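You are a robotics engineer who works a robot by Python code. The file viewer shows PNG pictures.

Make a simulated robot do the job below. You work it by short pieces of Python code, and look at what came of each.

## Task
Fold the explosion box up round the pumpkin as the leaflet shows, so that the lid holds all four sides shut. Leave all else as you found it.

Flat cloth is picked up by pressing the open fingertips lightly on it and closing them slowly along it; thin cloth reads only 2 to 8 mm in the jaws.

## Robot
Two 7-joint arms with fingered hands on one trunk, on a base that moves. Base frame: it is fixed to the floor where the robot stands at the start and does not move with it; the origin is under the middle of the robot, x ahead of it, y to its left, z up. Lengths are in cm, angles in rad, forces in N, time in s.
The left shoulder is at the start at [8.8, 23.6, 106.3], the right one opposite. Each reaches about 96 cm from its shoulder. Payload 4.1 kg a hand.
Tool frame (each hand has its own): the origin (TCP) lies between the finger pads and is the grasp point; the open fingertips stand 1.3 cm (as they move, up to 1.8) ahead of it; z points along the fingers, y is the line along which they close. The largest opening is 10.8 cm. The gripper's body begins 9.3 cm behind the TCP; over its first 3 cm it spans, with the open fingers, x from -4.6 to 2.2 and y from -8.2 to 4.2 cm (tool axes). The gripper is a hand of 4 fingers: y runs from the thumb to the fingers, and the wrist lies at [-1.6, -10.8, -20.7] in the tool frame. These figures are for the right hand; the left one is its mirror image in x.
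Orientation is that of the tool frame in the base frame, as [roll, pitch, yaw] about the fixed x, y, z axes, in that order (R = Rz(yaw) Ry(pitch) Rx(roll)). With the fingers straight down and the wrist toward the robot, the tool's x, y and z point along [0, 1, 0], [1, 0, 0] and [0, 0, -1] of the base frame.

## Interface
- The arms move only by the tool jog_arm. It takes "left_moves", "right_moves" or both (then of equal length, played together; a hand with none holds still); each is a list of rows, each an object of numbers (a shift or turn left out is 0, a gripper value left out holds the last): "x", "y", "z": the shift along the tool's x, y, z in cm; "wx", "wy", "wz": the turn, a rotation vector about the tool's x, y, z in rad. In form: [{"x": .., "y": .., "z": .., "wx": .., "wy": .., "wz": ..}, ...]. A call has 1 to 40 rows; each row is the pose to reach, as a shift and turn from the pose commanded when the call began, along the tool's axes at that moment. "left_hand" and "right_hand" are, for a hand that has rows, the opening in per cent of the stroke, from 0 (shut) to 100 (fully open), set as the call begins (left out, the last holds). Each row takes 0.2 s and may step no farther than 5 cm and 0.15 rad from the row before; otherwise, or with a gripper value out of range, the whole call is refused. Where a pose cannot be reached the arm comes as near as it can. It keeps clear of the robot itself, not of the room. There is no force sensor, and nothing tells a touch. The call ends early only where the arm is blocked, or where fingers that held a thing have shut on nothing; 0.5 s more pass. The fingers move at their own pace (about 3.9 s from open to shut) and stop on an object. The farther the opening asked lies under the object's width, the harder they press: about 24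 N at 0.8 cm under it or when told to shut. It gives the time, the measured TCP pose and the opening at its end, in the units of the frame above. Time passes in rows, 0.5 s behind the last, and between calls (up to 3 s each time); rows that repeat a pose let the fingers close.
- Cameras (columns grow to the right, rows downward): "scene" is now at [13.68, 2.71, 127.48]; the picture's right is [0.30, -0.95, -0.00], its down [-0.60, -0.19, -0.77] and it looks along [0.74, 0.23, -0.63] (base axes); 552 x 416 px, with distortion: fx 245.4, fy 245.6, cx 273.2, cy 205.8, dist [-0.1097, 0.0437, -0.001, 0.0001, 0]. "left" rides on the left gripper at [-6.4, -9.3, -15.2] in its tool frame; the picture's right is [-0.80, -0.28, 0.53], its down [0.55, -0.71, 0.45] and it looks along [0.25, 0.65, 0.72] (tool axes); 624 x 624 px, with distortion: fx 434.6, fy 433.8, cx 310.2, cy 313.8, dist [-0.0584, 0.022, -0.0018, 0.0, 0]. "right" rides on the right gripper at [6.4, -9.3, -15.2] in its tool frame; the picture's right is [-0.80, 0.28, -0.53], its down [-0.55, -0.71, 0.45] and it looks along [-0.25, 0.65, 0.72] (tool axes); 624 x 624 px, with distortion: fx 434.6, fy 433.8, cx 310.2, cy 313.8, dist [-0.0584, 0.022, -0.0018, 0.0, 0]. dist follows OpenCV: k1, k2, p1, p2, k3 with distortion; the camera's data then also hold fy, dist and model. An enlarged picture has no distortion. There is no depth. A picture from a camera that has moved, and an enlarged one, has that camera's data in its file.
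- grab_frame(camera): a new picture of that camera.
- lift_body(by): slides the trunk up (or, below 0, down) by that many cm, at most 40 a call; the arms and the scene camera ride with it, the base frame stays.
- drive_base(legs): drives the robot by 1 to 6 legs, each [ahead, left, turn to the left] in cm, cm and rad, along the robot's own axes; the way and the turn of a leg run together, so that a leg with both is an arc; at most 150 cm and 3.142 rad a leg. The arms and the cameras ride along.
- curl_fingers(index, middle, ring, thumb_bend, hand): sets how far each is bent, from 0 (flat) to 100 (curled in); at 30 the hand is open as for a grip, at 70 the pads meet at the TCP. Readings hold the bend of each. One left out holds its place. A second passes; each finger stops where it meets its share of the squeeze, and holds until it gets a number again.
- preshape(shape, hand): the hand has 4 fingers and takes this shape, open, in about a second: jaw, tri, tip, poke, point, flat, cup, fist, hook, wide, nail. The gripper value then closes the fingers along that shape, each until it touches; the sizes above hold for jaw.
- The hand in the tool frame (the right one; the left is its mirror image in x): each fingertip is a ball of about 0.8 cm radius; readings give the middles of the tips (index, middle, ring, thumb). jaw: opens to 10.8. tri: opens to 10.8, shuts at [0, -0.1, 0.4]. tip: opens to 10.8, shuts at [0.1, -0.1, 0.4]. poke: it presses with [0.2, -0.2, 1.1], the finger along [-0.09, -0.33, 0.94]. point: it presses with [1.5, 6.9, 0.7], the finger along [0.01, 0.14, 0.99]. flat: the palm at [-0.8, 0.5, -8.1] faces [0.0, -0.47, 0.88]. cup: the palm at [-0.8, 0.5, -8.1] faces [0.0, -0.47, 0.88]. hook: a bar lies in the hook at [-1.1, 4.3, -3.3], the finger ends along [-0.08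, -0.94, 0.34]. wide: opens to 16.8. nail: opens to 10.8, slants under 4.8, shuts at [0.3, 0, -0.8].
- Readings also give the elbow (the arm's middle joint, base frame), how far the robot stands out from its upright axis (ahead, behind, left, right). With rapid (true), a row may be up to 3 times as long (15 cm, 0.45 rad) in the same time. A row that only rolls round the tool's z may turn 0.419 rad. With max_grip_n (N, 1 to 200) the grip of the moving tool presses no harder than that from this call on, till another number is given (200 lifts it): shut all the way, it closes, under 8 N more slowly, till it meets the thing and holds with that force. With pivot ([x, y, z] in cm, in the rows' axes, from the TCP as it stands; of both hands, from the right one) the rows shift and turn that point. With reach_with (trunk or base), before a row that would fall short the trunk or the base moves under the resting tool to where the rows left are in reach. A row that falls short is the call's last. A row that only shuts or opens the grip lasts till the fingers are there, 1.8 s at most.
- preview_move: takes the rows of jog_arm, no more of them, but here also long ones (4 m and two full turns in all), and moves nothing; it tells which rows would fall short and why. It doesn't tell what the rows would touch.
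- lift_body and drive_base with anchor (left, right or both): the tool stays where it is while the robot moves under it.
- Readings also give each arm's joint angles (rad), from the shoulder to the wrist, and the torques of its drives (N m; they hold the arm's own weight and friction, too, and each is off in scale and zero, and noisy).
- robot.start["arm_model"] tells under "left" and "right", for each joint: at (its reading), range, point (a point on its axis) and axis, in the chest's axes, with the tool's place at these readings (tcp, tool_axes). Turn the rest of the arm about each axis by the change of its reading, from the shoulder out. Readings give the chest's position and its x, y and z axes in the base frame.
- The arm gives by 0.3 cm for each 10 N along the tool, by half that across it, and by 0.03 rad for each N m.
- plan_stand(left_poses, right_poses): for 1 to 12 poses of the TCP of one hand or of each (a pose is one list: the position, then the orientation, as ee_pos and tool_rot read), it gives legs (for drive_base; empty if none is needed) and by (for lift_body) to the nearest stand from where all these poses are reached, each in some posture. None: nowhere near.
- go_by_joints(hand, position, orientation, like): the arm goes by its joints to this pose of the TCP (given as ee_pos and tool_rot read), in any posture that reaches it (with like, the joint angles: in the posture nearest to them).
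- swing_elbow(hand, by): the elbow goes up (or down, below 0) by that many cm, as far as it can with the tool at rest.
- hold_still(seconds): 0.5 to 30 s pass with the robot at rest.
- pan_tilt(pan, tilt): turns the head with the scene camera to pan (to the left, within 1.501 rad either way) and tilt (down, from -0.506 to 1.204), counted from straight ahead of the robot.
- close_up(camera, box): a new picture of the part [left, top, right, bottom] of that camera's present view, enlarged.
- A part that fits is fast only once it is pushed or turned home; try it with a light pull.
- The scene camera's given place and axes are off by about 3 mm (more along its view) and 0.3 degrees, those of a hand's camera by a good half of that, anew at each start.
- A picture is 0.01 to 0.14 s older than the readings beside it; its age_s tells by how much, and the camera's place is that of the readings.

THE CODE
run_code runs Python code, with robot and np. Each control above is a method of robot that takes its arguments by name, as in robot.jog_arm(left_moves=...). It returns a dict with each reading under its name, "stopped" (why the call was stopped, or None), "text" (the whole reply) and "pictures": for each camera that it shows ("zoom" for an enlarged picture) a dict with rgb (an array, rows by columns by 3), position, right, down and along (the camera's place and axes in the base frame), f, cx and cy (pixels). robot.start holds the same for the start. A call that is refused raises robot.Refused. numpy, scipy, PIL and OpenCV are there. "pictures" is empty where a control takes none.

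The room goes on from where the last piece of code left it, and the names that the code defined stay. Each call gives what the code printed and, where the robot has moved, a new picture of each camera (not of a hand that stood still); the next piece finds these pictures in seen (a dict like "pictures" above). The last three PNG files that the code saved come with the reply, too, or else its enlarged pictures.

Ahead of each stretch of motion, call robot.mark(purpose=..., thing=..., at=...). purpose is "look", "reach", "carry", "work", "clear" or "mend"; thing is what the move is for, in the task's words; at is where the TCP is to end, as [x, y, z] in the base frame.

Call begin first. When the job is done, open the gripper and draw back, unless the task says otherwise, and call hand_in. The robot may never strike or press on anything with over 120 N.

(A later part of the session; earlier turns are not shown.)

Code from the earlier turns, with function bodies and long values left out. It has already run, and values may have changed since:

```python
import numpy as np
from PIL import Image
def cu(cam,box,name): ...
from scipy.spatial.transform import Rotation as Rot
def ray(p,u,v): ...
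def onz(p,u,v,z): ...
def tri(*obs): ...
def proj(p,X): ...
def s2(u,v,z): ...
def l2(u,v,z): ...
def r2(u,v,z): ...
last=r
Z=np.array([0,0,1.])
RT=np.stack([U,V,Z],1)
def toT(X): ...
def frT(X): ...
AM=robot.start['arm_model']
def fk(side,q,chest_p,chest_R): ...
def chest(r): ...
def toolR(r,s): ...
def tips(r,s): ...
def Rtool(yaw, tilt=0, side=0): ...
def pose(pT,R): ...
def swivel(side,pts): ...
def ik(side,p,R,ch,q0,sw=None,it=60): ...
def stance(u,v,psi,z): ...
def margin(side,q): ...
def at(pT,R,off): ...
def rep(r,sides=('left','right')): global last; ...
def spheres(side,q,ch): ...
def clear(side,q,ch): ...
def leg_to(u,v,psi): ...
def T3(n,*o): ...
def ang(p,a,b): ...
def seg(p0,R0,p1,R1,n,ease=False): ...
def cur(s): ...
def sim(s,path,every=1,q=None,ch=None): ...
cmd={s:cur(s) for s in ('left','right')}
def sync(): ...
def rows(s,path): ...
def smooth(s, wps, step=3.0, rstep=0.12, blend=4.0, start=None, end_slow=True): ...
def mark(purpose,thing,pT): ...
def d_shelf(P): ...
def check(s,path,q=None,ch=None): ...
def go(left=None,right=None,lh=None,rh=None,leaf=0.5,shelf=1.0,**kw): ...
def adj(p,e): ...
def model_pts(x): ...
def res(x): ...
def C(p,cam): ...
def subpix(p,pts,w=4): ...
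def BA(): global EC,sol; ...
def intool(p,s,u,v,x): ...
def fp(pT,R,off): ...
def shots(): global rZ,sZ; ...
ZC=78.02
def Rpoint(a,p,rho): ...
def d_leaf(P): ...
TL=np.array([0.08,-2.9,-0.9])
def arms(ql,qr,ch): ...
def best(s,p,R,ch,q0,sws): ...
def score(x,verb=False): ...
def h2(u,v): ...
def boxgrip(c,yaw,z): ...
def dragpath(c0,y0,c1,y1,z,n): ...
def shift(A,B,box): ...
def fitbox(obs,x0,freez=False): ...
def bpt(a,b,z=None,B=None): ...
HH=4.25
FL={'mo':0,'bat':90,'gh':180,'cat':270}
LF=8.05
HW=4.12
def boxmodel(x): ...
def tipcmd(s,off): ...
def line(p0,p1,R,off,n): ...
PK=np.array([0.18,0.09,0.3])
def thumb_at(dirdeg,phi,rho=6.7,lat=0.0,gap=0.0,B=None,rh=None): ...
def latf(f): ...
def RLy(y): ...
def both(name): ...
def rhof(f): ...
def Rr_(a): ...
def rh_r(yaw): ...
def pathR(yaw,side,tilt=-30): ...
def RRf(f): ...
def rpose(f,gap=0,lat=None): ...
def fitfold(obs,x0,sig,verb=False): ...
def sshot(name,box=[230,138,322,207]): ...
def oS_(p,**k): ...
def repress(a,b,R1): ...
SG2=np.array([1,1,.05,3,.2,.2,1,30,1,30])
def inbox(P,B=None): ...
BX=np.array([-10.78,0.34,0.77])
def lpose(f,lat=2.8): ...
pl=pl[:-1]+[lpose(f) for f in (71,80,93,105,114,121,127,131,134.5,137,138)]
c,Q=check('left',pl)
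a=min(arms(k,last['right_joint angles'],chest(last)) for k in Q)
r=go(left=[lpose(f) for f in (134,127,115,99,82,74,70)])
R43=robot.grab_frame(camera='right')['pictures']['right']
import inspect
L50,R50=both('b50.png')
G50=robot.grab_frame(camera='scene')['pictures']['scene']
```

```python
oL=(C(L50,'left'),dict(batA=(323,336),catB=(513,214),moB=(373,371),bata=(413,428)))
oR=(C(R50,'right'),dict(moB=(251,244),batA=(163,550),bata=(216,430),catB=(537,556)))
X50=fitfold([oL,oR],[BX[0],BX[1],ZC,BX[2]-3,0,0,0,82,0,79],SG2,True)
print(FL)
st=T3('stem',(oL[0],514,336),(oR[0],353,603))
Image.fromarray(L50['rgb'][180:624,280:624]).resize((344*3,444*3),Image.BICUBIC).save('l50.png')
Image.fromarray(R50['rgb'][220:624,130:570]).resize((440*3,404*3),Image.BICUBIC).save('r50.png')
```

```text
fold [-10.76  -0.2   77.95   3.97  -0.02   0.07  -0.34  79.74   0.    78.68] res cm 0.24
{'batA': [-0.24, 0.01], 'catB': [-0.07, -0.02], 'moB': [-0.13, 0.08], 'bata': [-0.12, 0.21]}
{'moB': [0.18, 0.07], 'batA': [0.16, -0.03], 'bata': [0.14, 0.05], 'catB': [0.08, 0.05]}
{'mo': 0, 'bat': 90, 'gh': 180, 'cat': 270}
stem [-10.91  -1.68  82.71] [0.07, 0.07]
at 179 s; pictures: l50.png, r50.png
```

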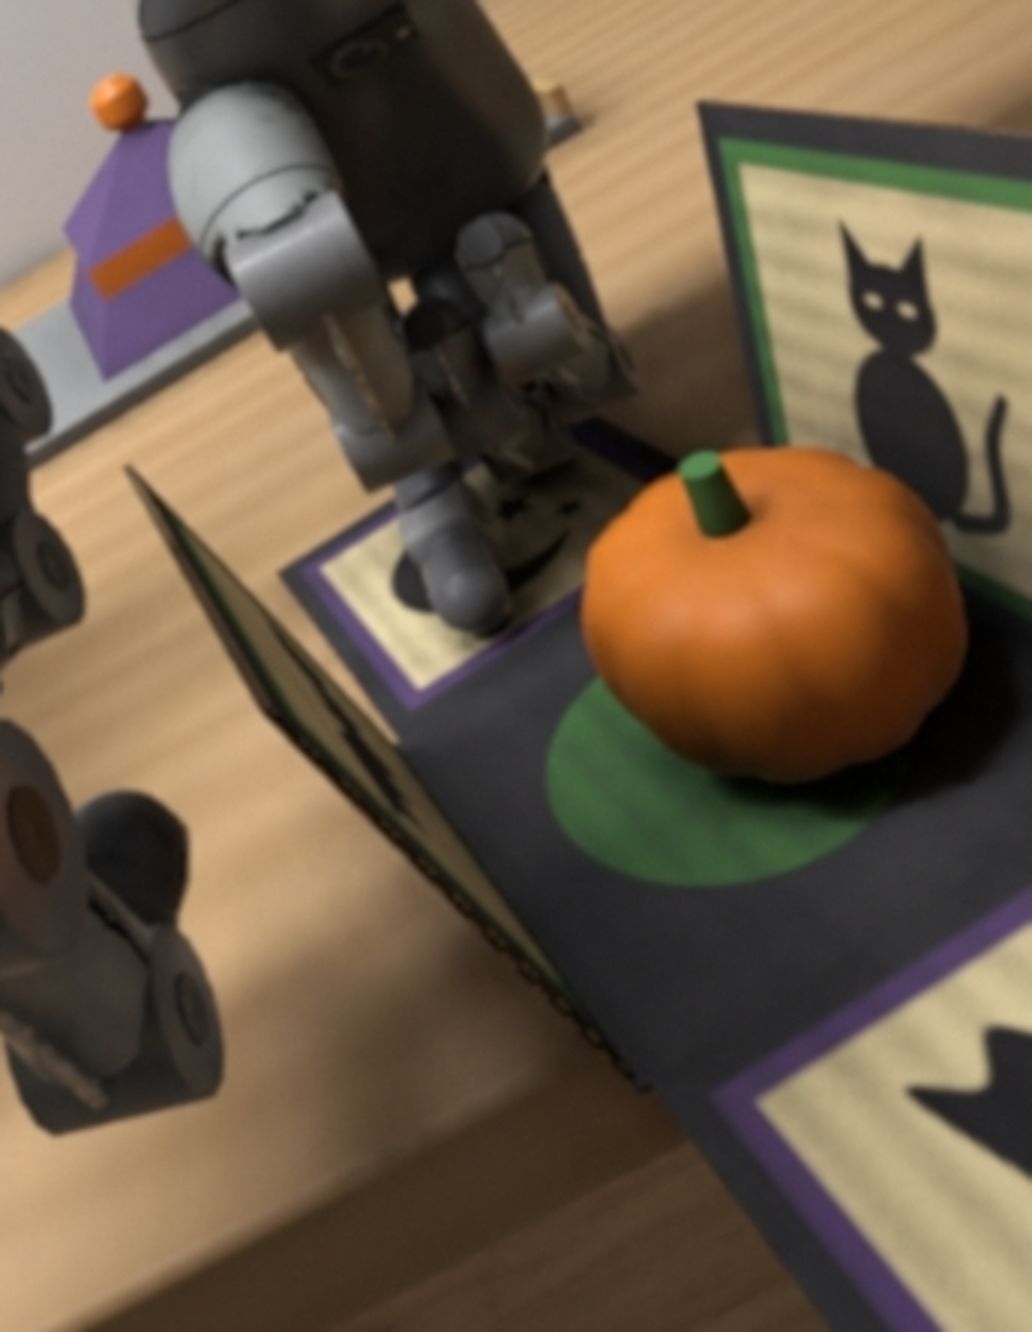

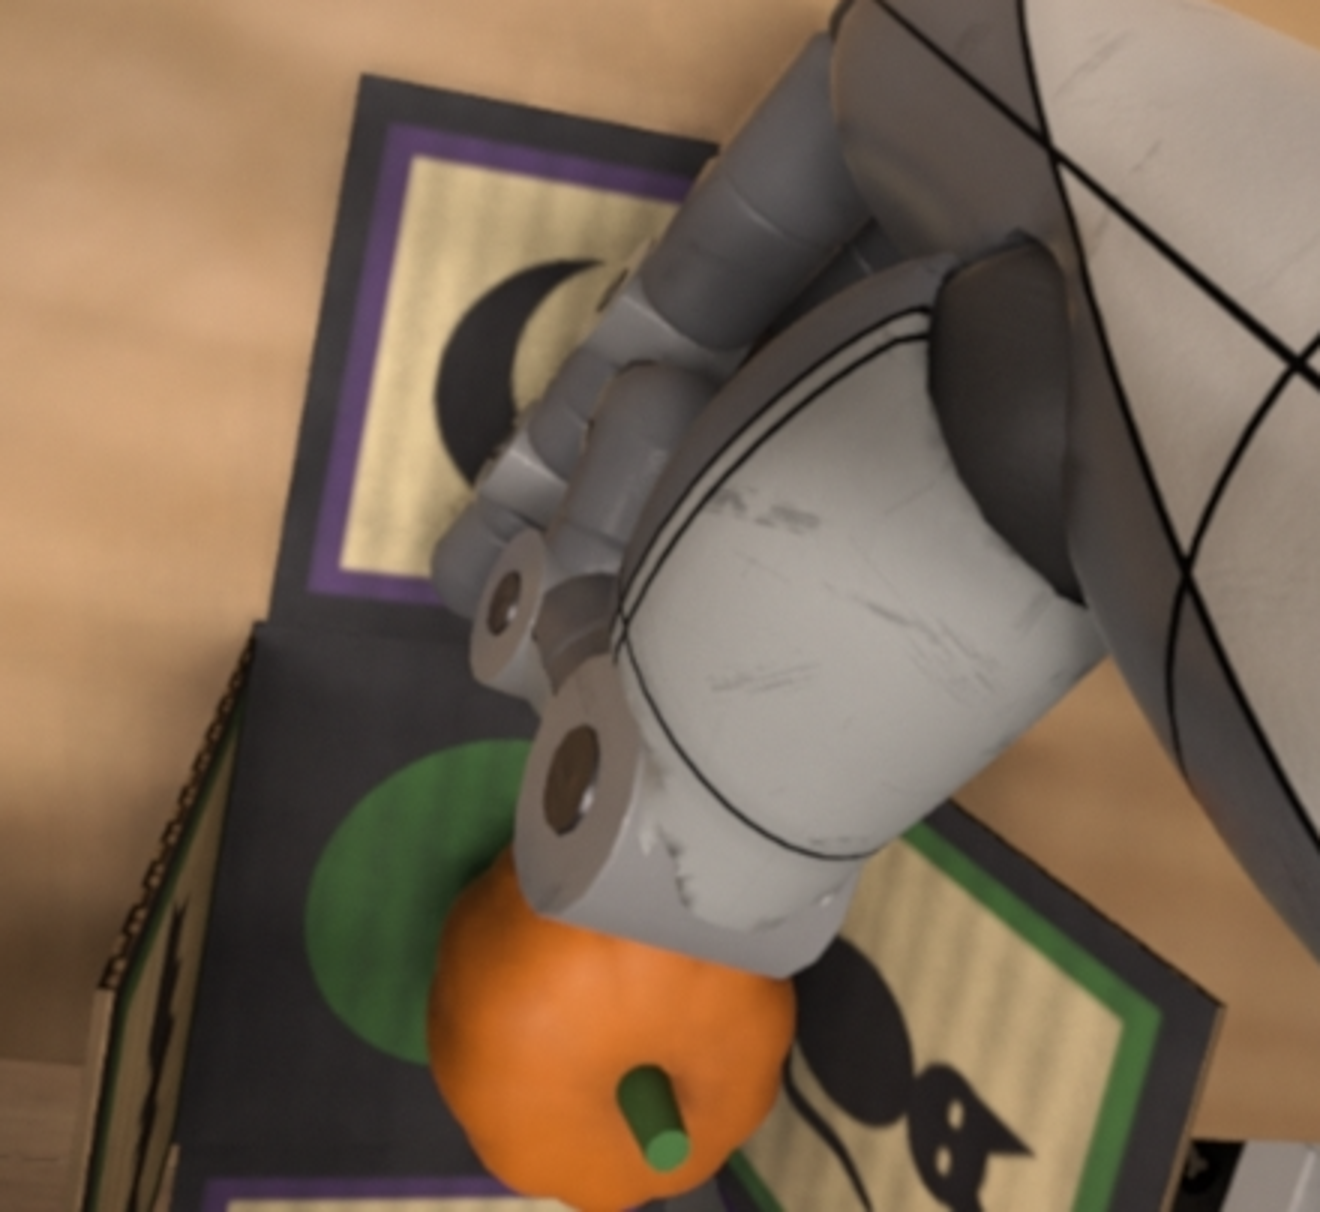

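```python
BX=np.array([X50[0],X50[1],X50[3]])
print(TL,PK,[ (f,round(float(rhof(f)),2)) for f in (0,30,60,90,110,125,138)])
print([k for k in last.keys()])
print(last['text'][:2500])
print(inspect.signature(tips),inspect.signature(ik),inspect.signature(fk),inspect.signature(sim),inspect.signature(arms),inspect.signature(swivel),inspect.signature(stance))
```

```text
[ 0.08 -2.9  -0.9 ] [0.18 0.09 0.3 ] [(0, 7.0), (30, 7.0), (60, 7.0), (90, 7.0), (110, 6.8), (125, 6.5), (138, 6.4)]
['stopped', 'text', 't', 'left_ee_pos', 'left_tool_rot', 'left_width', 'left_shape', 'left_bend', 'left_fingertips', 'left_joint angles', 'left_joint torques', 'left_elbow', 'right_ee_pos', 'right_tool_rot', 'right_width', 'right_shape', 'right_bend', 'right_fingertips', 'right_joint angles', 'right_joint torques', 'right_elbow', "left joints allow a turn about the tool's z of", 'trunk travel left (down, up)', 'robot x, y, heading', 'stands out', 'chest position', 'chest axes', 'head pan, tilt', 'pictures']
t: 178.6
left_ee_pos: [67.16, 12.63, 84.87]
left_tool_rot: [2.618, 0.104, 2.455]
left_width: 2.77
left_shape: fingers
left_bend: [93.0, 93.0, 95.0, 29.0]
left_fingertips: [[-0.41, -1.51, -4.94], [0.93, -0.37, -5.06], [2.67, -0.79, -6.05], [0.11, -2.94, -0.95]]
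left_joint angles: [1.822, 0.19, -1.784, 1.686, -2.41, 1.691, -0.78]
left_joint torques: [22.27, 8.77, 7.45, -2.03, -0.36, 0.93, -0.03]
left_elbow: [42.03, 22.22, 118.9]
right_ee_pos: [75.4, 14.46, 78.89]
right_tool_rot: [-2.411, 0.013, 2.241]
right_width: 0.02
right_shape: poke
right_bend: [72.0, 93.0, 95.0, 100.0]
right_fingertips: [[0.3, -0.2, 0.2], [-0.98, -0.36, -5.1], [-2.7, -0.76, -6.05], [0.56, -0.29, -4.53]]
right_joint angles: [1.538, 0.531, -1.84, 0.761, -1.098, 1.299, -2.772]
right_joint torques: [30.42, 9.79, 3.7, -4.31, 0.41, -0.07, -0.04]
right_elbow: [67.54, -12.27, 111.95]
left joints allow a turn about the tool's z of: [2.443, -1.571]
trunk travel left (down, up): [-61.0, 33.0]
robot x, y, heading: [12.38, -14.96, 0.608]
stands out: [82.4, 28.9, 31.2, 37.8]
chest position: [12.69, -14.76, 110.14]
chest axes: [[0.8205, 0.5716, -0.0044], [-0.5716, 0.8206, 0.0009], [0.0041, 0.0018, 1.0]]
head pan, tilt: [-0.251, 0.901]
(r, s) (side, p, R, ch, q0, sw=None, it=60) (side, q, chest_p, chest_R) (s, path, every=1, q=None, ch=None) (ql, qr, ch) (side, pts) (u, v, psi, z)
at 179 s; pictures: none, as the robot has not moved
```

```python
def toolray(p,s,u,v):
    o,d=ray(p,u,v);P0,R0=cur(s);return R0.T@(o-P0),R0.T@d
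for n,(u,v),x in [('PIP',(284,307),-2.0),('DIP',(296,372),-1.6),('tMCP',(290,458),-0.9),('tIP',(343,520),-0.6)]:
    o,d=toolray(C(L50,'left'),'left',u,v);print(n,[ (o+d*(xx-o[0])/d[0]).round(1) for xx in (x-0.3,x,x+0.3)])
Rr=cur('right')
def rt(P): return (Rr[1].T@(frT(P)-Rr[0])).round(2)
cl,cr=C(L50,'left'),C(R50,'right')
print(rt(T3('IPdisc',(cl,280+352/3,180+450/3),(cr,130+505/3,220+605/3))))
print(rt(T3('MCPdisc',(cl,280+255/3,180+295/3),(cr,130+572/3,220+780/3))))
Z1=cu('left',[320,190,520,400],'zl.png')
```

```text
PIP [array([-2.3,  1.3, -4.4]), array([-2. ,  2. , -3.7]), array([-1.7,  2.7, -3. ])]
DIP [array([-1.9, -1.4, -4.3]), array([-1.6, -0.9, -3.7]), array([-1.3, -0.4, -3. ])]
tMCP [array([-1.2, -4.3, -5. ]), array([-0.9, -4. , -4.5]), array([-0.6, -3.8, -3.9])]
tIP [array([-0.9, -5.6, -2.3]), array([-0.6, -5.5, -1.7]), array([-0.3, -5.3, -1. ])]
IPdisc [-4.29  2.14 82.51] [0.17, 0.17]
[ 0.97 -2.26 -2.85]
MCPdisc [-4.41  2.27 86.27] [0.16, 0.16]
[ 1.   -4.88 -5.55]
at 179 s; pictures: zl.png
```

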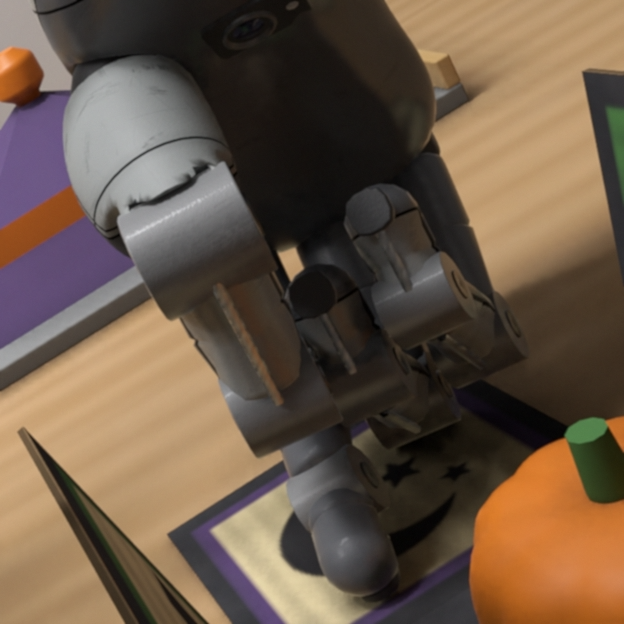

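```python
def chain(pts,n=5):
    o=[]
    for a,b in zip(pts[:-1],pts[1:]):
        for t in np.linspace(0,1,n): o.append(np.array(a)*(1-t)+np.array(b)*t)
    return np.array(o)
MIDc=chain([(-.98,-.36,-5.1,.8),(-1,-.2,-2.6,1.05),(-1.1,2.9,-2.4,1.2),(-1.2,3.2,-7.5,1.4)])
RINc=chain([(-2.7,-.76,-6.05,.8),(-3.2,-.9,-3.5,1.05),(-3.7,2.3,-3.3,1.2),(-3.7,2.8,-8.3,1.4)])
INDc=chain([(.41,-1.51,-4.94,.8),(.7,-.6,-2.7,1.05),(1.1,2.5,-3.0,1.2),(1.2,3.0,-8,1.4)])
INDp=chain([(.18,.09,.3,.82),(.6,.9,-2.1,1.05),(1.0,2.8,-4.0,1.2),(1.2,3.0,-8,1.4)])
THp=chain([(.56,-.29,-4.53,.8),(.1,-2.2,-2.85,1.15),(-.05,-4.85,-5.55,1.35),(.3,-4.2,-10.5,2.0)])
THh=chain([(-.1,-2.92,-.92,.85),(-.3,-5.4,-1.7,1.15),(-.1,-4.3,-5.1,1.35),(.3,-4.2,-10.5,2.0)])
PALM=np.array([(.3,-1,-10.8,2),(-2.8,-1,-10.8,2),(-2.5,-4,-12.3,2.2),(-1.3,-6.5,-15,3.5),(-1.5,-8.5,-18,4)])
HPOKE=np.vstack([INDp,MIDc,RINc,THp,PALM]);HHOOK=np.vstack([THh,INDc,MIDc,RINc,PALM])
def hs(s,H,pose):
    m=np.array([1 if s=='right' else -1,1,1]);return np.c_[toT((H[:,:3]*m)@pose[1].T+pose[0]),H[:,3]]
def hh(a,b): return round(float((np.linalg.norm(a[:,None,:3]-b[None,:,:3],axis=2)-a[:,None,3]-b[None,:,3]).min()),2)
def dwall(S,d,phi,B=None):
    P=inbox(S[:,:3],B);d=np.deg2rad(d);f=np.deg2rad(phi)
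    e=np.array([np.cos(d),np.sin(d),0]);t=np.array([-np.sin(d),np.cos(d),0]);a=e*np.cos(f)+Z*np.sin(f);Q=P-e*HH+[0,0,.06]
    cp=np.outer(np.clip(Q@a,0,LF),a)+np.outer(np.clip(Q@t,-HW,HW),t)
    return round(float((np.linalg.norm(Q-cp,axis=1)-S[:,3]).min()),2)
RP0=Rtool(-20,42,-1)
for (a,b,Rr_) in [(3.0,2.5,RP0),(3.0,2.5,Rtool(-15,48,-6)),(3.0,2.5,Rtool(-15,48,6))]:
    pr=fp(bpt(a,b,78.85),Rr_,PK);SR=hs('right',HPOKE,pr)
    c,Q=check('right',[pr]);print('right',c,'walls',dwall(SR,90,80),dwall(SR,270,79),'F',dwall(SR[3:],0,0),'Ndeep',dwall(SR,180,139),'MCP',inbox(SR[55,:3]).round(1))
    for yaw,tilt,lat in [(-23,-30,-1.5),(-8,-30,-2.5),(-8,-45,-2.5),(-15,-45,-2.5),(-15,-55,-2.6)]:
        o=[]
        for f in (110,125,139):
            pl=fp(thumb_at(180,f,np.interp(f,[90,139],[6.8,6.0]),-lat),Rtool(yaw,tilt,-6),TL);SL=hs('left',HHOOK,pl)
            o.append((hh(SL,SR),dwall(SL,90,80),dwall(SL,270,79),dwall(SL[3:],180,f)))
        c2,Q2=check('left',[pl]);print('  ',yaw,tilt,lat,np.min(o,0),c2,arms(Q2[-1],Q[-1],chest(last)))
```

```text
right {'e': np.float64(0.0), 'm': np.float64(0.33), 'leaf': np.float64(4.7), 'shelf': np.float64(7.2)} walls 1.06 1.01 F -0.16 Ndeep 0.35 MCP [[3.2 2.3 8.5]]
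   -23 -30 -1.5 [-1.55  3.14  1.37  0.6 ] {'e': np.float64(0.0), 'm': np.float64(0.31), 'leaf': np.float64(11.9), 'shelf': np.float64(18.7)} 0.1
   -8 -30 -2.5 [-1.37  3.72  1.16  0.58] {'e': np.float64(0.0), 'm': np.float64(0.4), 'leaf': np.float64(13.1), 'shelf': np.float64(14.0)} 0.5
   -8 -45 -2.5 [-0.63  3.55  1.58  0.61] {'e': np.float64(0.0), 'm': np.float64(0.29), 'leaf': np.float64(13.8), 'shelf': np.float64(13.8)} 2.9
   -15 -45 -2.5 [-0.78  3.61  1.48  0.56] {'e': np.float64(0.0), 'm': np.float64(0.23), 'leaf': np.float64(13.3), 'shelf': np.float64(15.9)} 2.5
   -15 -55 -2.6 [-0.09  3.09  1.63  0.18] {'e': np.float64(0.0), 'm': np.float64(0.15), 'leaf': np.float64(13.7), 'shelf': np.float64(15.7)} 4.0
right {'e': np.float64(0.0), 'm': np.float64(0.2), 'leaf': np.float64(2.9), 'shelf': np.float64(10.8)} walls 1.06 1.5 F -0.46 Ndeep 0.95 MCP [[4.2 2.7 8.4]]
   -23 -30 -1.5 [-0.62  3.14  1.37  0.6 ] {'e': np.float64(0.0), 'm': np.float64(0.31), 'leaf': np.float64(11.9), 'shelf': np.float64(18.7)} 1.7
   -8 -30 -2.5 [-0.45  3.72  1.16  0.58] {'e': np.float64(0.0), 'm': np.float64(0.4), 'leaf': np.float64(13.1), 'shelf': np.float64(14.0)} 2.3
   -8 -45 -2.5 [0.27 3.55 1.58 0.61] {'e': np.float64(0.0), 'm': np.float64(0.29), 'leaf': np.float64(13.8), 'shelf': np.float64(13.8)} 4.6
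   -15 -45 -2.5 [0.24 3.61 1.48 0.56] {'e': np.float64(0.0), 'm': np.float64(0.23), 'leaf': np.float64(13.3), 'shelf': np.float64(15.9)} 4.2
   -15 -55 -2.6 [0.8  3.09 1.63 0.18] {'e': np.float64(0.0), 'm': np.float64(0.15), 'leaf': np.float64(13.7), 'shelf': np.float64(15.7)} 5.6
right {'e': np.float64(0.0), 'm': np.float64(0.08), 'leaf': np.float64(6.7), 'shelf': np.float64(8.0)} walls 1.06 1.22 F -0.72 Ndeep 0.62 MCP [[3.7 1.2 8.3]]
   -23 -30 -1.5 [-2.27  3.14  1.37  0.6 ] {'e': np.float64(0.0), 'm': np.float64(0.31), 'leaf': np.float64(11.9), 'shelf': np.float64(18.7)} 1.5
   -8 -30 -2.5 [-1.7   3.72  1.16  0.58] {'e': np.float64(0.0), 'm': np.float64(0.4), 'leaf': np.float64(13.1), 'shelf': np.float64(14.0)} 1.8
   -8 -45 -2.5 [-0.54  3.55  1.58  0.61] {'e': np.float64(0.0), 'm': np.float64(0.29), 'leaf': np.float64(13.8), 'shelf': np.float64(13.8)} 4.1
   -15 -45 -2.5 [-0.77  3.61  1.48  0.56] {'e': np.float64(0.0), 'm': np.float64(0.23), 'leaf': np.float64(13.3), 'shelf': np.float64(15.9)} 3.8
   -15 -55 -2.6 [-0.01  3.09  1.63  0.18] {'e': np.float64(0.0), 'm': np.float64(0.15), 'leaf': np.float64(13.7), 'shelf': np.float64(15.7)} 5.2
at 179 s; pictures: none, as the robot has not moved
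```

```python
import itertools
res=[]
for ry,rs in [(-20,-1),(-20,-8),(-10,-6),(-5,-10)]:
    pr=fp(bpt(3.1,2.7,78.85),Rtool(ry,42,rs),PK);SR=hs('right',HPOKE,pr);c,Q=check('right',[pr])
    print(ry,rs,{k:float(v) for k,v in c.items()},'walls',dwall(SR,90,80),dwall(SR,270,79),'F',dwall(SR[3:],0,0),'Ndeep',dwall(SR,180,139))
    for yaw,tilt,side in itertools.product((-8,-20,-32),(-40,-50),(-6,8,20)):
        o=[]
        for f in (125,139):
            pl=fp(thumb_at(180,f,np.interp(f,[90,139],[6.8,5.6]),2.6),Rtool(yaw,tilt,side),TL);SL=hs('left',HHOOK,pl)
            o.append((hh(SL,SR),dwall(SL,270,79),dwall(SL[3:],180,f)))
        c2,Q2=check('left',[pl]);res.append((ry,rs,yaw,tilt,side,*np.min(o,0),c2['m'],c2['e'],arms(Q2[-1],Q[-1],chest(last))))
res=np.array(res);print(res[np.argsort(-res[:,5])][:30])
```

```text
-20 -1 {'e': 0.0, 'm': 0.33, 'leaf': 4.5, 'shelf': 7.4} walls 0.86 1.23 F -0.16 Ndeep 0.45
-20 -8 {'e': 0.01, 'm': 0.39, 'leaf': 2.2, 'shelf': 9.5} walls 0.86 1.49 F -0.01 Ndeep 0.68
-10 -6 {'e': 0.0, 'm': 0.22, 'leaf': 2.3, 'shelf': 9.3} walls 0.85 2.23 F -0.05 Ndeep 0.57
-5 -10 {'e': 0.0, 'm': 0.19, 'leaf': 1.1, 'shelf': 10.6} walls 0.62 2.83 F 0.04 Ndeep 0.59
[[ -5.   -10.    -8.   -50.    20.     3.69  -0.37   0.48   0.14   0.01   7.  ]
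 [ -5.   -10.   -20.   -50.    20.     3.64  -0.41   0.32   0.22   0.     6.7 ]
 [ -5.   -10.   -32.   -40.    20.     3.5   -0.76   0.51   0.27   0.     5.6 ]
 [ -5.   -10.   -20.   -40.    20.     3.49  -0.69   0.68   0.27   0.     5.8 ]
 [ -5.   -10.   -32.   -50.    20.     3.49  -0.35   0.08   0.13   0.     6.3 ]
 [ -5.   -10.    -8.   -40.    20.     3.32  -0.52   0.81   0.18   0.02   4.7 ]
 [-10.    -6.    -8.   -50.    20.     3.21  -0.37   0.48   0.14   0.01   6.3 ]
 [-10.    -6.   -20.   -50.    20.     3.19  -0.41   0.32   0.22   0.     6.1 ]
 [-10.    -6.   -32.   -50.    20.     3.05  -0.35   0.08   0.13   0.     5.8 ]
 [-10.    -6.   -32.   -40.    20.     3.03  -0.76   0.51   0.27   0.     5.  ]
 [-10.    -6.   -20.   -40.    20.     3.01  -0.69   0.68   0.27   0.     5.1 ]
 [-20.    -8.    -8.   -50.    20.     2.96  -0.37   0.48   0.14   0.01   6.  ]
 [-20.    -8.   -32.   -40.    20.     2.95  -0.76   0.51   0.27   0.     4.7 ]
 [-20.    -8.   -20.   -40.    20.     2.95  -0.69   0.68   0.27   0.     4.8 ]
 [-20.    -8.   -20.   -50.    20.     2.95  -0.41   0.32   0.22   0.     5.8 ]
 [-20.    -8.   -32.   -50.    20.     2.95  -0.35   0.08   0.13   0.     5.5 ]
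 [-20.    -8.    -8.   -40.    20.     2.89  -0.52   0.81   0.18   0.02   4.8 ]
 [-10.    -6.    -8.   -40.    20.     2.77  -0.52   0.81   0.18   0.02   5.1 ]
 [ -5.   -10.   -32.   -40.     8.     2.63  -0.04   0.51   0.19   0.     4.1 ]
 [ -5.   -10.   -32.   -50.     8.     2.59   0.42   0.1    0.07   0.     4.9 ]
 [-20.    -1.   -20.   -50.    20.     2.56  -0.41   0.32   0.22   0.     5.  ]
 [ -5.   -10.   -20.   -50.     8.     2.55   0.43   0.3    0.21   0.     5.5 ]
 [-20.    -1.    -8.   -50.    20.     2.47  -0.37   0.48   0.14   0.01   5.1 ]
 [ -5.   -10.    -8.   -50.     8.     2.46   0.51   0.44   0.19   0.     6.  ]
 [-20.    -1.   -32.   -50.    20.     2.44  -0.35   0.08   0.13   0.     4.8 ]
 [ -5.   -10.   -20.   -40.     8.     2.42   0.09   0.66   0.32   0.     4.5 ]
 [-20.    -8.   -32.   -50.     8.     2.37   0.42   0.1    0.07   0.     4.3 ]
 [-20.    -8.   -32.   -40.     8.     2.37  -0.04   0.51   0.19   0.     3.3 ]
 [-20.    -8.   -20.   -50.     8.     2.27   0.43   0.3    0.21   0.     4.8 ]
 [-20.    -8.    -8.   -50.     8.     2.22   0.51   0.44   0.19   0.     5.2 ]]
at 179 s; pictures: none, as the robot has not moved
```

```python
def finger(x,tipy,dz=0):
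    k=(tipy-0.8)/5.3
    return chain([(x,tipy,.4+dz,.82),(x*1.08,2.0+k*4.0,-1.9+dz,1.05),(x*1.2,3.3+k*2.2,-4.4+dz-k*.4,1.2),(x*1.3,3.0,-8+dz,1.4)])
def HJAW(w):
    k=w/10.8
    return np.vstack([finger(.9,.8+5.3*k),finger(-1,.8+5.3*k),finger(-2.8,.8+5.3*k,-.4),chain([(.1-.8*k,-.9-5.2*k,.3,.85),(-.6*k,-2.9-3.4*k,-1.6-.8*k,1.15),(-.1,-4.6-1.2*k,-5.1-k,1.35),(.3,-4.2,-10.5,2.0)]),PALM])
ch=chest(last);ql=np.array(last['left_joint angles']);qr=np.array(last['right_joint angles'])
print(np.array(AM['left']['range']).T,np.array(AM['right']['range']).T)
B2=np.array([-8.5,0,2.0])
def fpose(f,B,R,lat=2.5,rho=7.0): return fp(thumb_at(0,f,rho,lat,B=B,rh=0.85),R,PK)
pf=[fp(bpt(13.6,2.5,79.2,B2),RP0,PK)]+[fpose(f,B2,RP0) for f in (15,40,65,90,110,125,139)]
sim('right',pf);c,QF=check('right',pf)
for f,p in zip((0,15,40,65,90,110,125,139),pf):
    S=hs('right',HPOKE,p);print(f,dwall(S,90,80,B2),dwall(S,270,79,B2),dwall(S[3:],0,f,B2))
SRd=hs('right',HPOKE,pf[-1])
for yaw,tilt in ((92,10),(-88,-10)):
    for side in (-50,-35,-20,0,20,35,50):
        R=Rtool(yaw,0,0)@Rot.from_rotvec([np.deg2rad(tilt),0,0]).as_matrix()@Rot.from_rotvec([0,np.deg2rad(side),0]).as_matrix()
        if (RT.T@R)[0,2]<-0.01: continue
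        p=fp(bpt(-2.3,5.5,ZC+6.6,B2),R,np.array([0,0,.35]))
        path=seg(*cmd['left'],*p,20);c,Q=check('left',path);S=hs('left',HJAW(0),p)
        print(yaw,side,{k:float(v) for k,v in c.items()},'hh',hh(S,SRd),'N',dwall(S,180,80,B2),'F',min(dwall(S,0,f,B2) for f in (110,120,130,139)),'arms',[arms(Q[-1],q,ch) for q in (QF[0],QF[4],QF[-1])],Q[-1])
```

```text
[[-1.15 -0.4  -2.57  0.03 -2.86 -2.01 -3.  ]
 [ 2.97  2.57  2.57  2.51  2.86  2.01  3.  ]] [[-1.15 -0.4  -2.57  0.03 -2.86 -2.01 -3.  ]
 [ 2.97  2.57  2.57  2.51  2.86  2.01  3.  ]]
0 [ 5.1  2.8 79.5] e 19.8 m 0.03 sw -52 (2.5, 19.1) elb [-27.   6. 107.] [ 1.7   0.24 -2.54  0.46  0.07  1.33 -2.97]
1 [ 2.7  2.7 79.1] e 12.0 m 0.03 sw -45 (2.6, 18.3) elb [-27.   6. 106.] [ 1.67  0.25 -2.54  0.46 -0.09  1.29 -2.97]
2 [ 1.7  2.6 82. ] e 9.9 m 0.03 sw 39 (2.7, 20.3) elb [-28.   2. 114.] [ 1.58  0.17 -2.54  0.12 -0.14  1.51 -2.97]
3 [-0.5  2.6 84.2] e 0.0 m 0.07 sw 22 (4.3, 15.5) elb [-28.   0. 112.] [ 1.6   0.35 -1.98  0.41 -0.89  1.44 -2.93]
4 [-3.4  2.5 85.2] e 0.0 m 0.19 sw 29 (4.3, 11.5) elb [-31.  -4. 116.] [ 1.66  0.5  -1.96  0.71 -0.93  1.36 -2.81]
5 [-5.8  2.4 85.1] e 0.0 m 0.26 sw 30 (5.0, 9.2) elb [-32.  -6. 117.] [ 1.68  0.58 -1.97  0.88 -0.96  1.3  -2.74]
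6 [-7.5  2.3 84.5] e 0.0 m 0.3 sw 31 (5.7, 7.9) elb [-33.  -8. 118.] [ 1.68  0.62 -1.97  0.98 -0.98  1.26 -2.7 ]
7 [-8.9  2.3 83.5] e 0.0 m 0.33 sw 32 (6.2, 6.9) elb [-34.  -9. 118.] [ 1.68  0.66 -1.98  1.05 -1.    1.23 -2.67]
0 8.86 9.59 2.67
15 6.56 7.42 -0.06
40 5.72 6.79 0.33
65 3.97 5.39 0.82
90 2.3 3.43 1.42
110 2.1 2.11 1.8
125 1.99 1.64 1.82
139 1.82 1.17 1.73
92 -50 {'e': 0.02, 'm': 0.03, 'leaf': 7.8, 'shelf': 14.3} hh 1.46 N 0.39 F 0.78 arms [-1.2, 2.9, 2.4] [ 1.69 -0.12 -1.61  0.87 -1.96  1.98  0.49]
92 -35 {'e': 0.02, 'm': 0.03, 'leaf': 7.8, 'shelf': 15.1} hh 1.14 N 1.12 F 0.75 arms [-3.4, -0.1, -0.7] [ 1.64 -0.03 -1.45  0.9  -1.94  1.98  0.3 ]
92 -20 {'e': 0.02, 'm': 0.03, 'leaf': 7.8, 'shelf': 15.8} hh 0.7 N 1.25 F 0.72 arms [-5.1, -3.2, -3.0] [ 1.6   0.02 -1.33  0.85 -1.88  1.97  0.09]
92 0 {'e': 0.02, 'm': 0.03, 'leaf': 7.6, 'shelf': 15.8} hh -0.49 N 1.44 F 0.69 arms [-6.3, -5.9, -7.5] [ 1.58  0.04 -1.28  0.66 -1.71  1.98 -0.23]
-88 0 {'e': 0.0, 'm': 0.21, 'leaf': 4.7, 'shelf': 25.5} hh -1.31 N 1.45 F -0.09 arms [7.3, 5.0, 0.7] [ 2.05  0.43 -2.16  1.59 -2.65 -0.01 -1.4 ]
-88 20 {'e': 0.0, 'm': 0.21, 'leaf': 7.7, 'shelf': 25.2} hh -1.35 N 0.81 F 0.38 arms [7.2, 7.9, 3.0] [ 2.09  0.37 -2.11  1.76 -2.65  0.46 -1.53]
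-88 35 {'e': 0.0, 'm': 0.18, 'leaf': 7.8, 'shelf': 25.0} hh -0.17 N 0.17 F 0.62 arms [7.6, 10.2, 5.0] [ 2.12  0.27 -2.11  1.83 -2.68  0.79 -1.56]
-88 50 {'e': 0.0, 'm': 0.19, 'leaf': 7.9, 'shelf': 24.7} hh 0.63 N -0.55 F 0.56 arms [7.2, 12.4, 7.0] [ 2.14  0.11 -2.14  1.84 -2.67  1.09 -1.58]
at 179 s; pictures: none, as the robot has not moved
```

```python
RP1=Rtool(-20,42,-4)
def RN(f): return Rtool(np.interp(f,[0,100],[-20,-14]),np.interp(f,[55,125],[-30,-45]),np.interp(f,[30,120],[-5,9]))
def npose(f,gap=0,lat=1.4): return fp(thumb_at(180,f,np.interp(f,[0,90,139],[7.0,6.9,5.8]),lat,gap=gap),RN(f),TL)
pr=repress(3.05,2.6,RP1)
pl=smooth('left',[fp(bpt(-9,7.3,ZC+5.5),Rtool(-13,-30,-6),TL),fp(bpt(-14.2,0.5,ZC+1.8),RN(0),TL),fp(bpt(-14.0,-1.4,76.72),RN(0),TL)],step=2.2,blend=2.0)
print(len(pr),len(pl))
for p in pl:
    S=hs('left',HHOOK,p);print(inbox(S[0,:3])[0].round(1),dwall(S,180,0),dwall(S,90,80))
for p in pr:
    S=hs('right',HPOKE,p);print(inbox(S[0,:3])[0].round(1),dwall(S,270,79),dwall(S,90,80))
SR=hs('right',HPOKE,fp(bpt(3.05,2.6,78.85),RP1,PK))
c,QL=check('left',pl);c2,QR=check('right',pr);print(c,c2)
fs=[0,10,20,35,50,65,80,95,110,120,130,139]
c,Q=check('left',[npose(f) for f in fs],q=QL[-1]);print(c)
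for f,q in zip(fs,Q):
    S=hs('left',HHOOK,npose(f));print(f,hh(S,SR),dwall(S,90,80),dwall(S,270,79),dwall(S[:5],180,f),dwall(S[5:],180,f),arms(q,QR[-1],ch))
print(robot.preview_move(left_moves=rows('left',pl+[npose(f) for f in fs]))['text'])
```

```text
10 12
[-3.1  8.2  6.1] 6.17 0.99
[-4.7  7.9  6. ] 5.94 0.7
[-6.6  7.7  5.8] 5.65 0.68
[-8.4  7.2  5.5] 5.21 1.19
[-9.8  6.2  4.9] 4.18 0.53
[-10.9   4.9   4.2] 2.99 1.27
[-12.    3.5   3.4] 2.27 2.13
[-13.    2.1   2.6] 1.95 3.22
[-13.9   0.8   1.7] 1.51 4.33
[-14.1  -0.4   0.3] 0.99 4.99
[-14.   -1.1  -0.8] 0.9 5.18
[-14.   -1.4  -1.3] 0.44 5.27
[6.  1.4 0.8] 2.37 2.73
[6.  1.4 1.4] 2.43 2.81
[6.  1.4 2. ] 2.51 2.9
[5.6 1.6 2. ] 2.35 2.52
[4.6 2.  2. ] 1.94 1.78
[3.6 2.5 2. ] 1.57 1.29
[3.3 2.6 2. ] 1.53 1.16
[3.1 2.6 1.3] 1.31 1.05
[3.1 2.6 0.9] 1.23 0.97
[3.1 2.6 0.5] 1.17 0.9
{'e': np.float64(0.0), 'm': np.float64(0.24), 'leaf': np.float64(8.3), 'shelf': np.float64(17.0)} {'e': np.float64(0.02), 'm': np.float64(0.21), 'leaf': np.float64(3.6), 'shelf': np.float64(8.1)}
{'e': np.float64(0.02), 'm': np.float64(0.28), 'leaf': np.float64(14.8), 'shelf': np.float64(15.0)}
0 7.98 3.39 2.76 0.1 0.31 10.9
10 7.94 3.57 3.0 0.11 0.48 9.9
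20 7.71 3.64 3.12 0.11 0.7 9.1
35 7.02 3.65 2.79 0.12 0.71 7.8
50 6.09 3.77 2.22 0.12 0.42 6.6
65 5.27 3.94 2.3 0.12 0.29 5.4
80 4.52 3.89 2.58 0.13 0.44 4.3
95 3.74 3.96 2.56 0.2 0.74 3.8
110 2.83 3.89 2.29 0.35 1.11 4.0
120 2.17 3.78 2.0 0.41 1.37 4.3
130 1.32 3.57 1.69 0.43 0.98 4.5
139 0.55 3.44 1.32 0.42 0.61 3.7
every row is in reach
left fingertips at the last pose, as now bent (base frame): [[73.9, 5.3, 86.4], [73.6, 6.6, 87.4], [71.7, 7.1, 88.1], [74.4, 7.3, 82.6]]
at 179 s; pictures: scene
```

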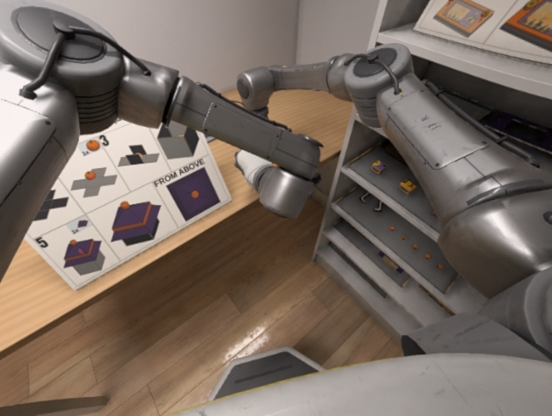

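```python
def npose(f,gap=0,lat=1.85): return fp(thumb_at(180,f,np.interp(f,[0,90,139],[7.0,6.9,5.8]),lat,gap=gap,rh=0.9),RN(f),TL)
pl=smooth('left',[fp(bpt(-9.8,8.0,ZC+5.6),Rtool(-13,-30,-6),TL),fp(bpt(-14.3,0.5,ZC+1.8),RN(0),TL),fp(bpt(-14.0,-1.85,76.75),RN(0),TL),fp(bpt(-11.25,-1.85,76.8),RN(0),TL)],step=2.0,blend=1.2)
for p in pl[-7:]:
    S=hs('left',HHOOK,p);print(inbox(S[0,:3])[0].round(1),dwall(S,180,0))
mark('reach','near side of the explosion box',toT(pl[-1][0]))
r=go(left=pl,right=pr)
print(inbox(toT(tips(r,'right')[0])),inbox(toT(tips(r,'left')[3])))
```

```text
[-13.2   2.3   2.7] 2.09
[-14.   1.   2.] 1.82
[-14.2  -0.3   0.8] 1.24
[-14.   -1.3  -0.6] 0.97
[-12.9  -1.8  -1.2] 0.49
[-11.9  -1.8  -1.2] 0.32
[-11.3  -1.8  -1.2] 0.29
check left {'e': 0.01, 'm': 0.25, 'leaf': 8.3, 'shelf': 16.6}
check right {'e': 0.02, 'm': 0.21, 'leaf': 3.6, 'shelf': 8.1}
t 182.1 stopped None
left tcpT [-19.11  -3.91  77.45] y [ 0.83 -0.26  0.5 ] z [ 0.44 -0.24 -0.86] w 2.77 elbT [-19.4  29.5 105.9] q [1.525, -0.065, -1.593, 1.421, -2.794, 1.679, -1.094]
right tcpT [-7.77  2.33 78.95] y [ 0.68 -0.3  -0.67] z [-0.65  0.18 -0.74] w 0.02 elbT [-32.6  -7.5 114.3] q [1.576, 0.583, -1.876, 0.946, -1.143, 1.267, -2.639]
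   left err [-0.04 -0.05 -0.02] rot [0.001, 0.0, 0.002] tips [[-0.41, -1.51, -4.94], [0.93, -0.37, -5.06], [2.67, -0.79, -6.05], [0.11, -2.94, -0.95]] tq [20.77, 5.83, 8.4, 0.81, -0.54, 0.55, -0.02]
   right err [ 0.05 -0.08  0.13] rot [0.003, 0.004, 0.001] tips [[0.3, -0.2, 0.2], [-0.98, -0.36, -5.1], [-2.7, -0.76, -6.05], [0.56, -0.29, -4.53]] tq [30.4, 9.42, 4.66, -4.45, 0.42, -0.11, 0.0]
[[3.02 2.71 0.9 ]] [[-11.33  -1.84  -1.22]]
at 182 s; pictures: scene, right, left
```

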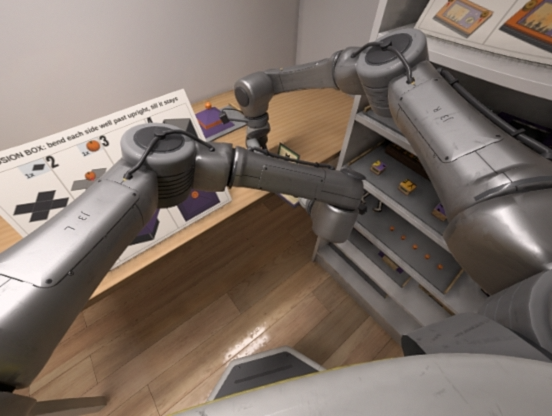

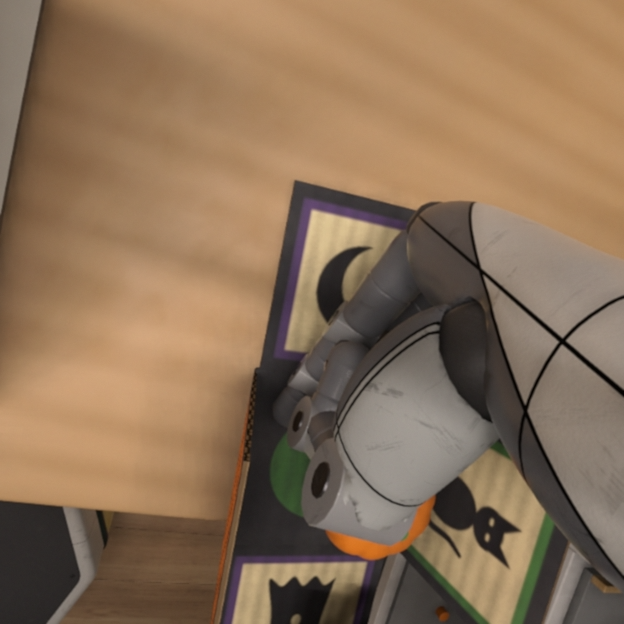

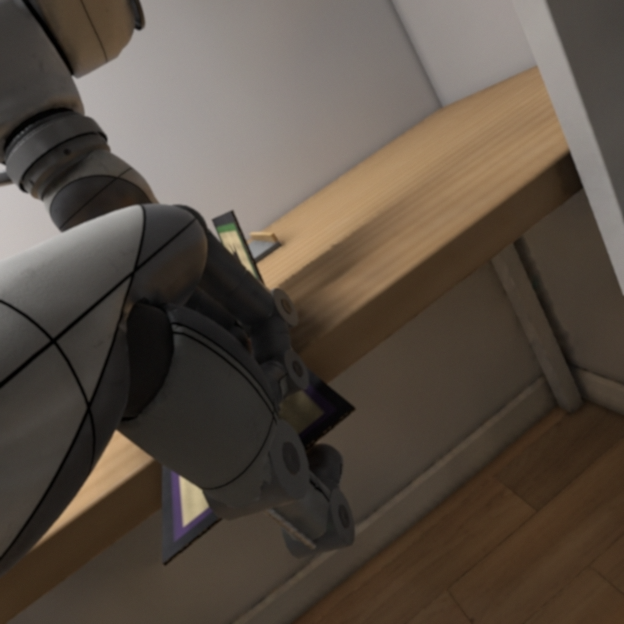

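```python
fs=[2,6,12,20,29,39,49,59,69,79,89,98,105,110]
pl=[npose(f) for f in fs]
mark('work','near side of the explosion box',toT(npose(139)[0]))
r=go(left=pl,right=[fp(bpt(3.05,2.6,78.42),RP1,PK)])
print(inbox(toT(tips(r,'right')[0])),inbox(toT(tips(r,'left')[3])))
```

```text
check left {'e': 0.02, 'm': 0.07, 'leaf': 13.7, 'shelf': 14.5}
check right {'e': 0.0, 'm': 0.35, 'leaf': 3.5, 'shelf': 8.2}
t 185.4 stopped None
left tcpT [-11.01  -3.26  85.53] y [ 0.71 -0.26  0.66] z [ 0.67 -0.06 -0.74] w 2.78 elbT [-19.6  28.7 111.3] q [1.669, -0.042, -1.623, 1.318, -2.77, 1.77, -1.288]
right tcpT [-7.81  2.46 79.04] y [ 0.68 -0.3  -0.66] z [-0.64  0.18 -0.74] w 0.02 elbT [-32.5  -7.3 114.4] q [1.576, 0.585, -1.881, 0.955, -1.148, 1.257, -2.632]
   left err [-0.06 -0.11 -0.06] rot [0.003, 0.003, -0.002] tips [[-0.41, -1.51, -4.94], [0.93, -0.37, -5.06], [2.67, -0.79, -6.05], [0.11, -2.94, -0.95]] tq [21.46, 8.13, 7.28, -1.02, -0.88, 0.68, 0.03]
   right err [0.02 0.06 0.32] rot [-0.003, -0.0, 0.002] tips [[0.33, -0.34, 0.14], [-0.94, -0.42, -5.14], [-2.7, -0.76, -6.05], [0.56, -0.29, -4.53]] tq [29.5, 10.51, 4.78, -5.09, 0.7, -0.06, 0.0]
[[2.95 2.9  1.12]] [[-3.07 -1.92  6.29]]
at 185 s; pictures: scene, left
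```

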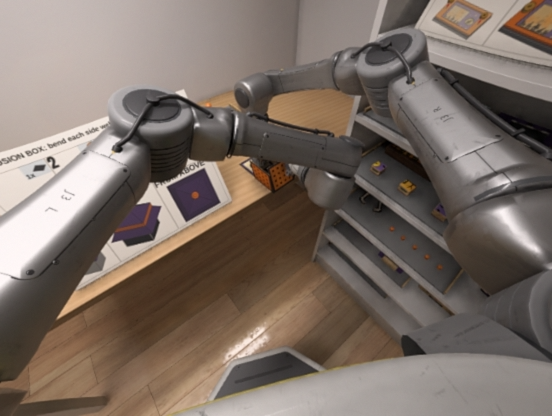

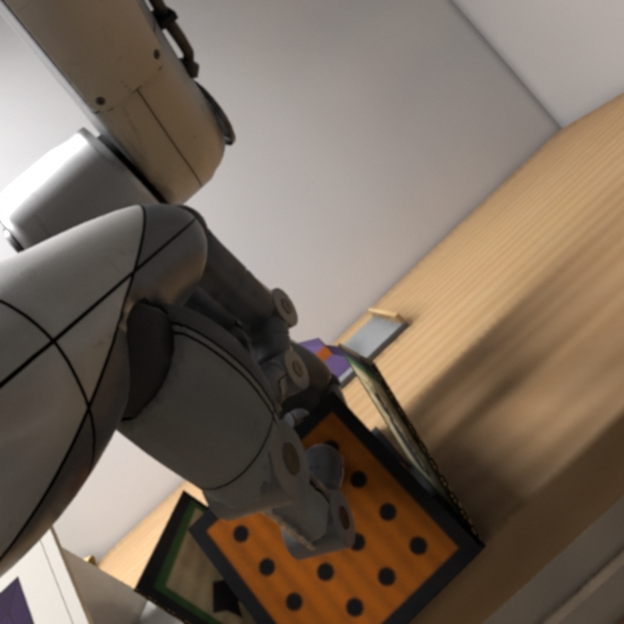

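```python
S51=sshot('s51.png');L51,R51=both('b51.png')
```

```text
at 185 s; pictures: s51.png, b51.png
```

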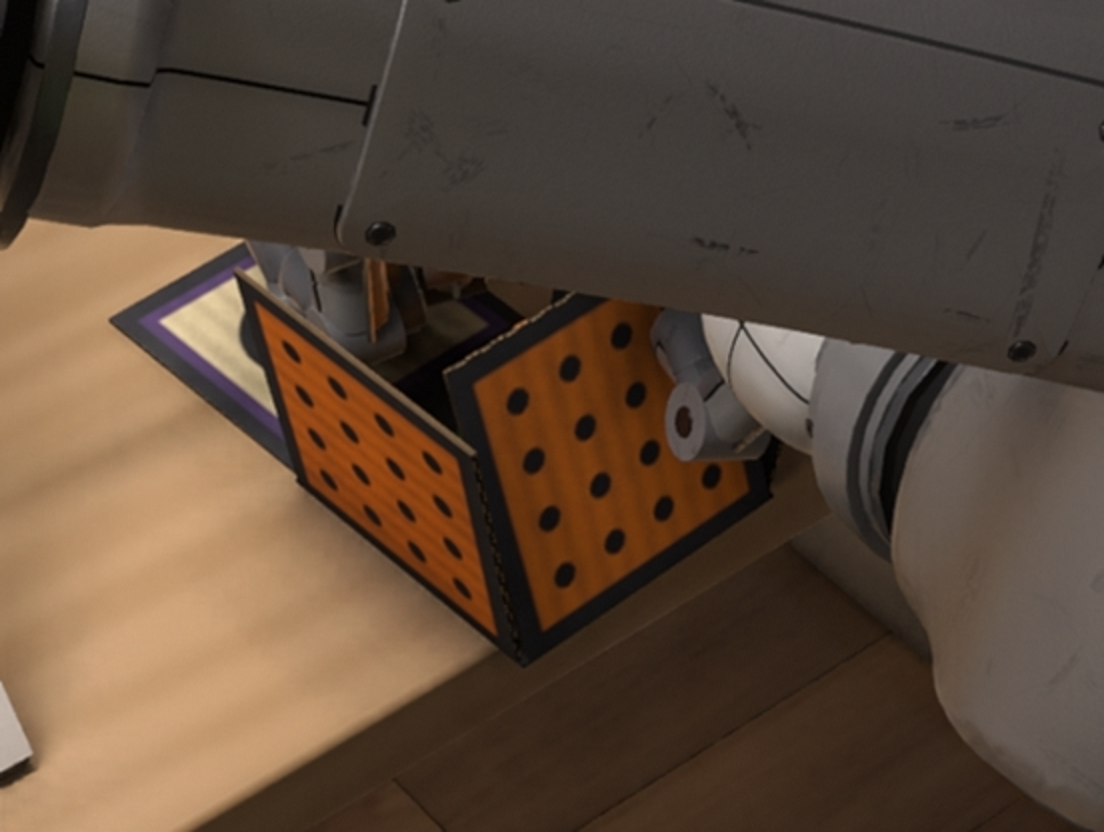

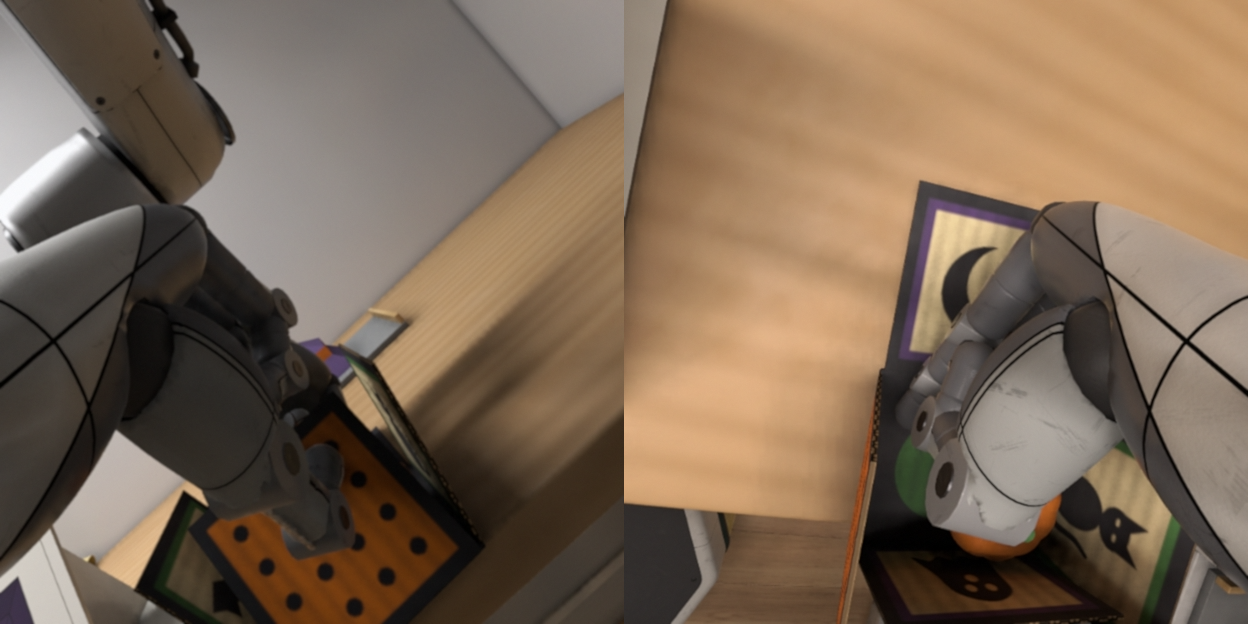

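```python
o1=oS_(S51,moB=(109,320),batA=(236,270),batB=(474,453),bata=(298,482),batb=(521,664),ghA=(445,371),ghb=(772,497))
o2=(C(L51,'left'),dict(ghB=(335,391),ghA=(189,529),batA=(184,491),batB=(135,589),ghb=(484,546)))
o3=(C(R51,'right'),dict(moB=(296,181),bata=(258,369)))
SG3=np.array([1,1,.5,5,8,8,10,10,30,10])
X51=fitfold([o1,o2,o3],[BX[0],BX[1],ZC,BX[2],0,0,0,80,108,79],SG3,True)
```

```text
fold [-10.64  -0.12  77.79   4.38   0.06   0.04   0.86  79.77 110.93  79.  ] res cm 0.17
{'moB': [0.01, 0.04], 'batA': [0.02, 0.11], 'batB': [0.05, 0.16], 'bata': [0.14, 0.15], 'batb': [0.05, 0.08], 'ghA': [0.02, 0.13], 'ghb': [-0.08, 0.13]}
{'ghB': [-0.06, -0.1], 'ghA': [0.02, -0.17], 'batA': [-0.1, -0.09], 'batB': [-0.02, -0.12], 'ghb': [-0.12, -0.02]}
{'moB': [0.07, -0.13], 'bata': [0.04, -0.08]}
at 185 s; pictures: none, as the robot has not moved
```

```python
BX=np.array([-10.70,-0.16,4.2])
pl=[npose(f) for f in (113,118,123,127,131,134,136.5,138.3,139)]
r=go(left=pl)
print(r['right_fingertips'],r['right_joint torques'],inbox(toT(tips(r,'right')[0])))
S52=sshot('s52.png');L52,R52=both('b52.png')
```

```text
check left {'e': 0.01, 'm': 0.03, 'leaf': 14.9, 'shelf': 14.6}
t 187.7 stopped None
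left tcpT [-8.85 -2.99 83.93] y [ 0.66 -0.28  0.69] z [ 0.71 -0.06 -0.7 ] w 2.71 elbT [-19.   29.  109.1] q [1.618, -0.038, -1.642, 1.286, -2.868, 1.751, -1.321]
   left err [-0.32 -0.01  0.06] rot [0.005, 0.003, 0.001] tips [[-0.41, -1.51, -4.94], [0.93, -0.37, -5.06], [2.67, -0.79, -6.05], [0.08, -2.94, -1.0]] tq [20.55, 9.4, 6.6, -1.46, -0.63, 0.72, -0.09]
[[0.31, -0.16, 0.2], [-0.94, -0.42, -5.14], [-2.7, -0.76, -6.05], [0.56, -0.29, -4.53]] [30.3, 8.98, 4.14, -5.08, 0.42, 0.09, -0.01] [[2.96 2.79 0.99]]
at 188 s; pictures: scene, left, s52.png, b52.png
```

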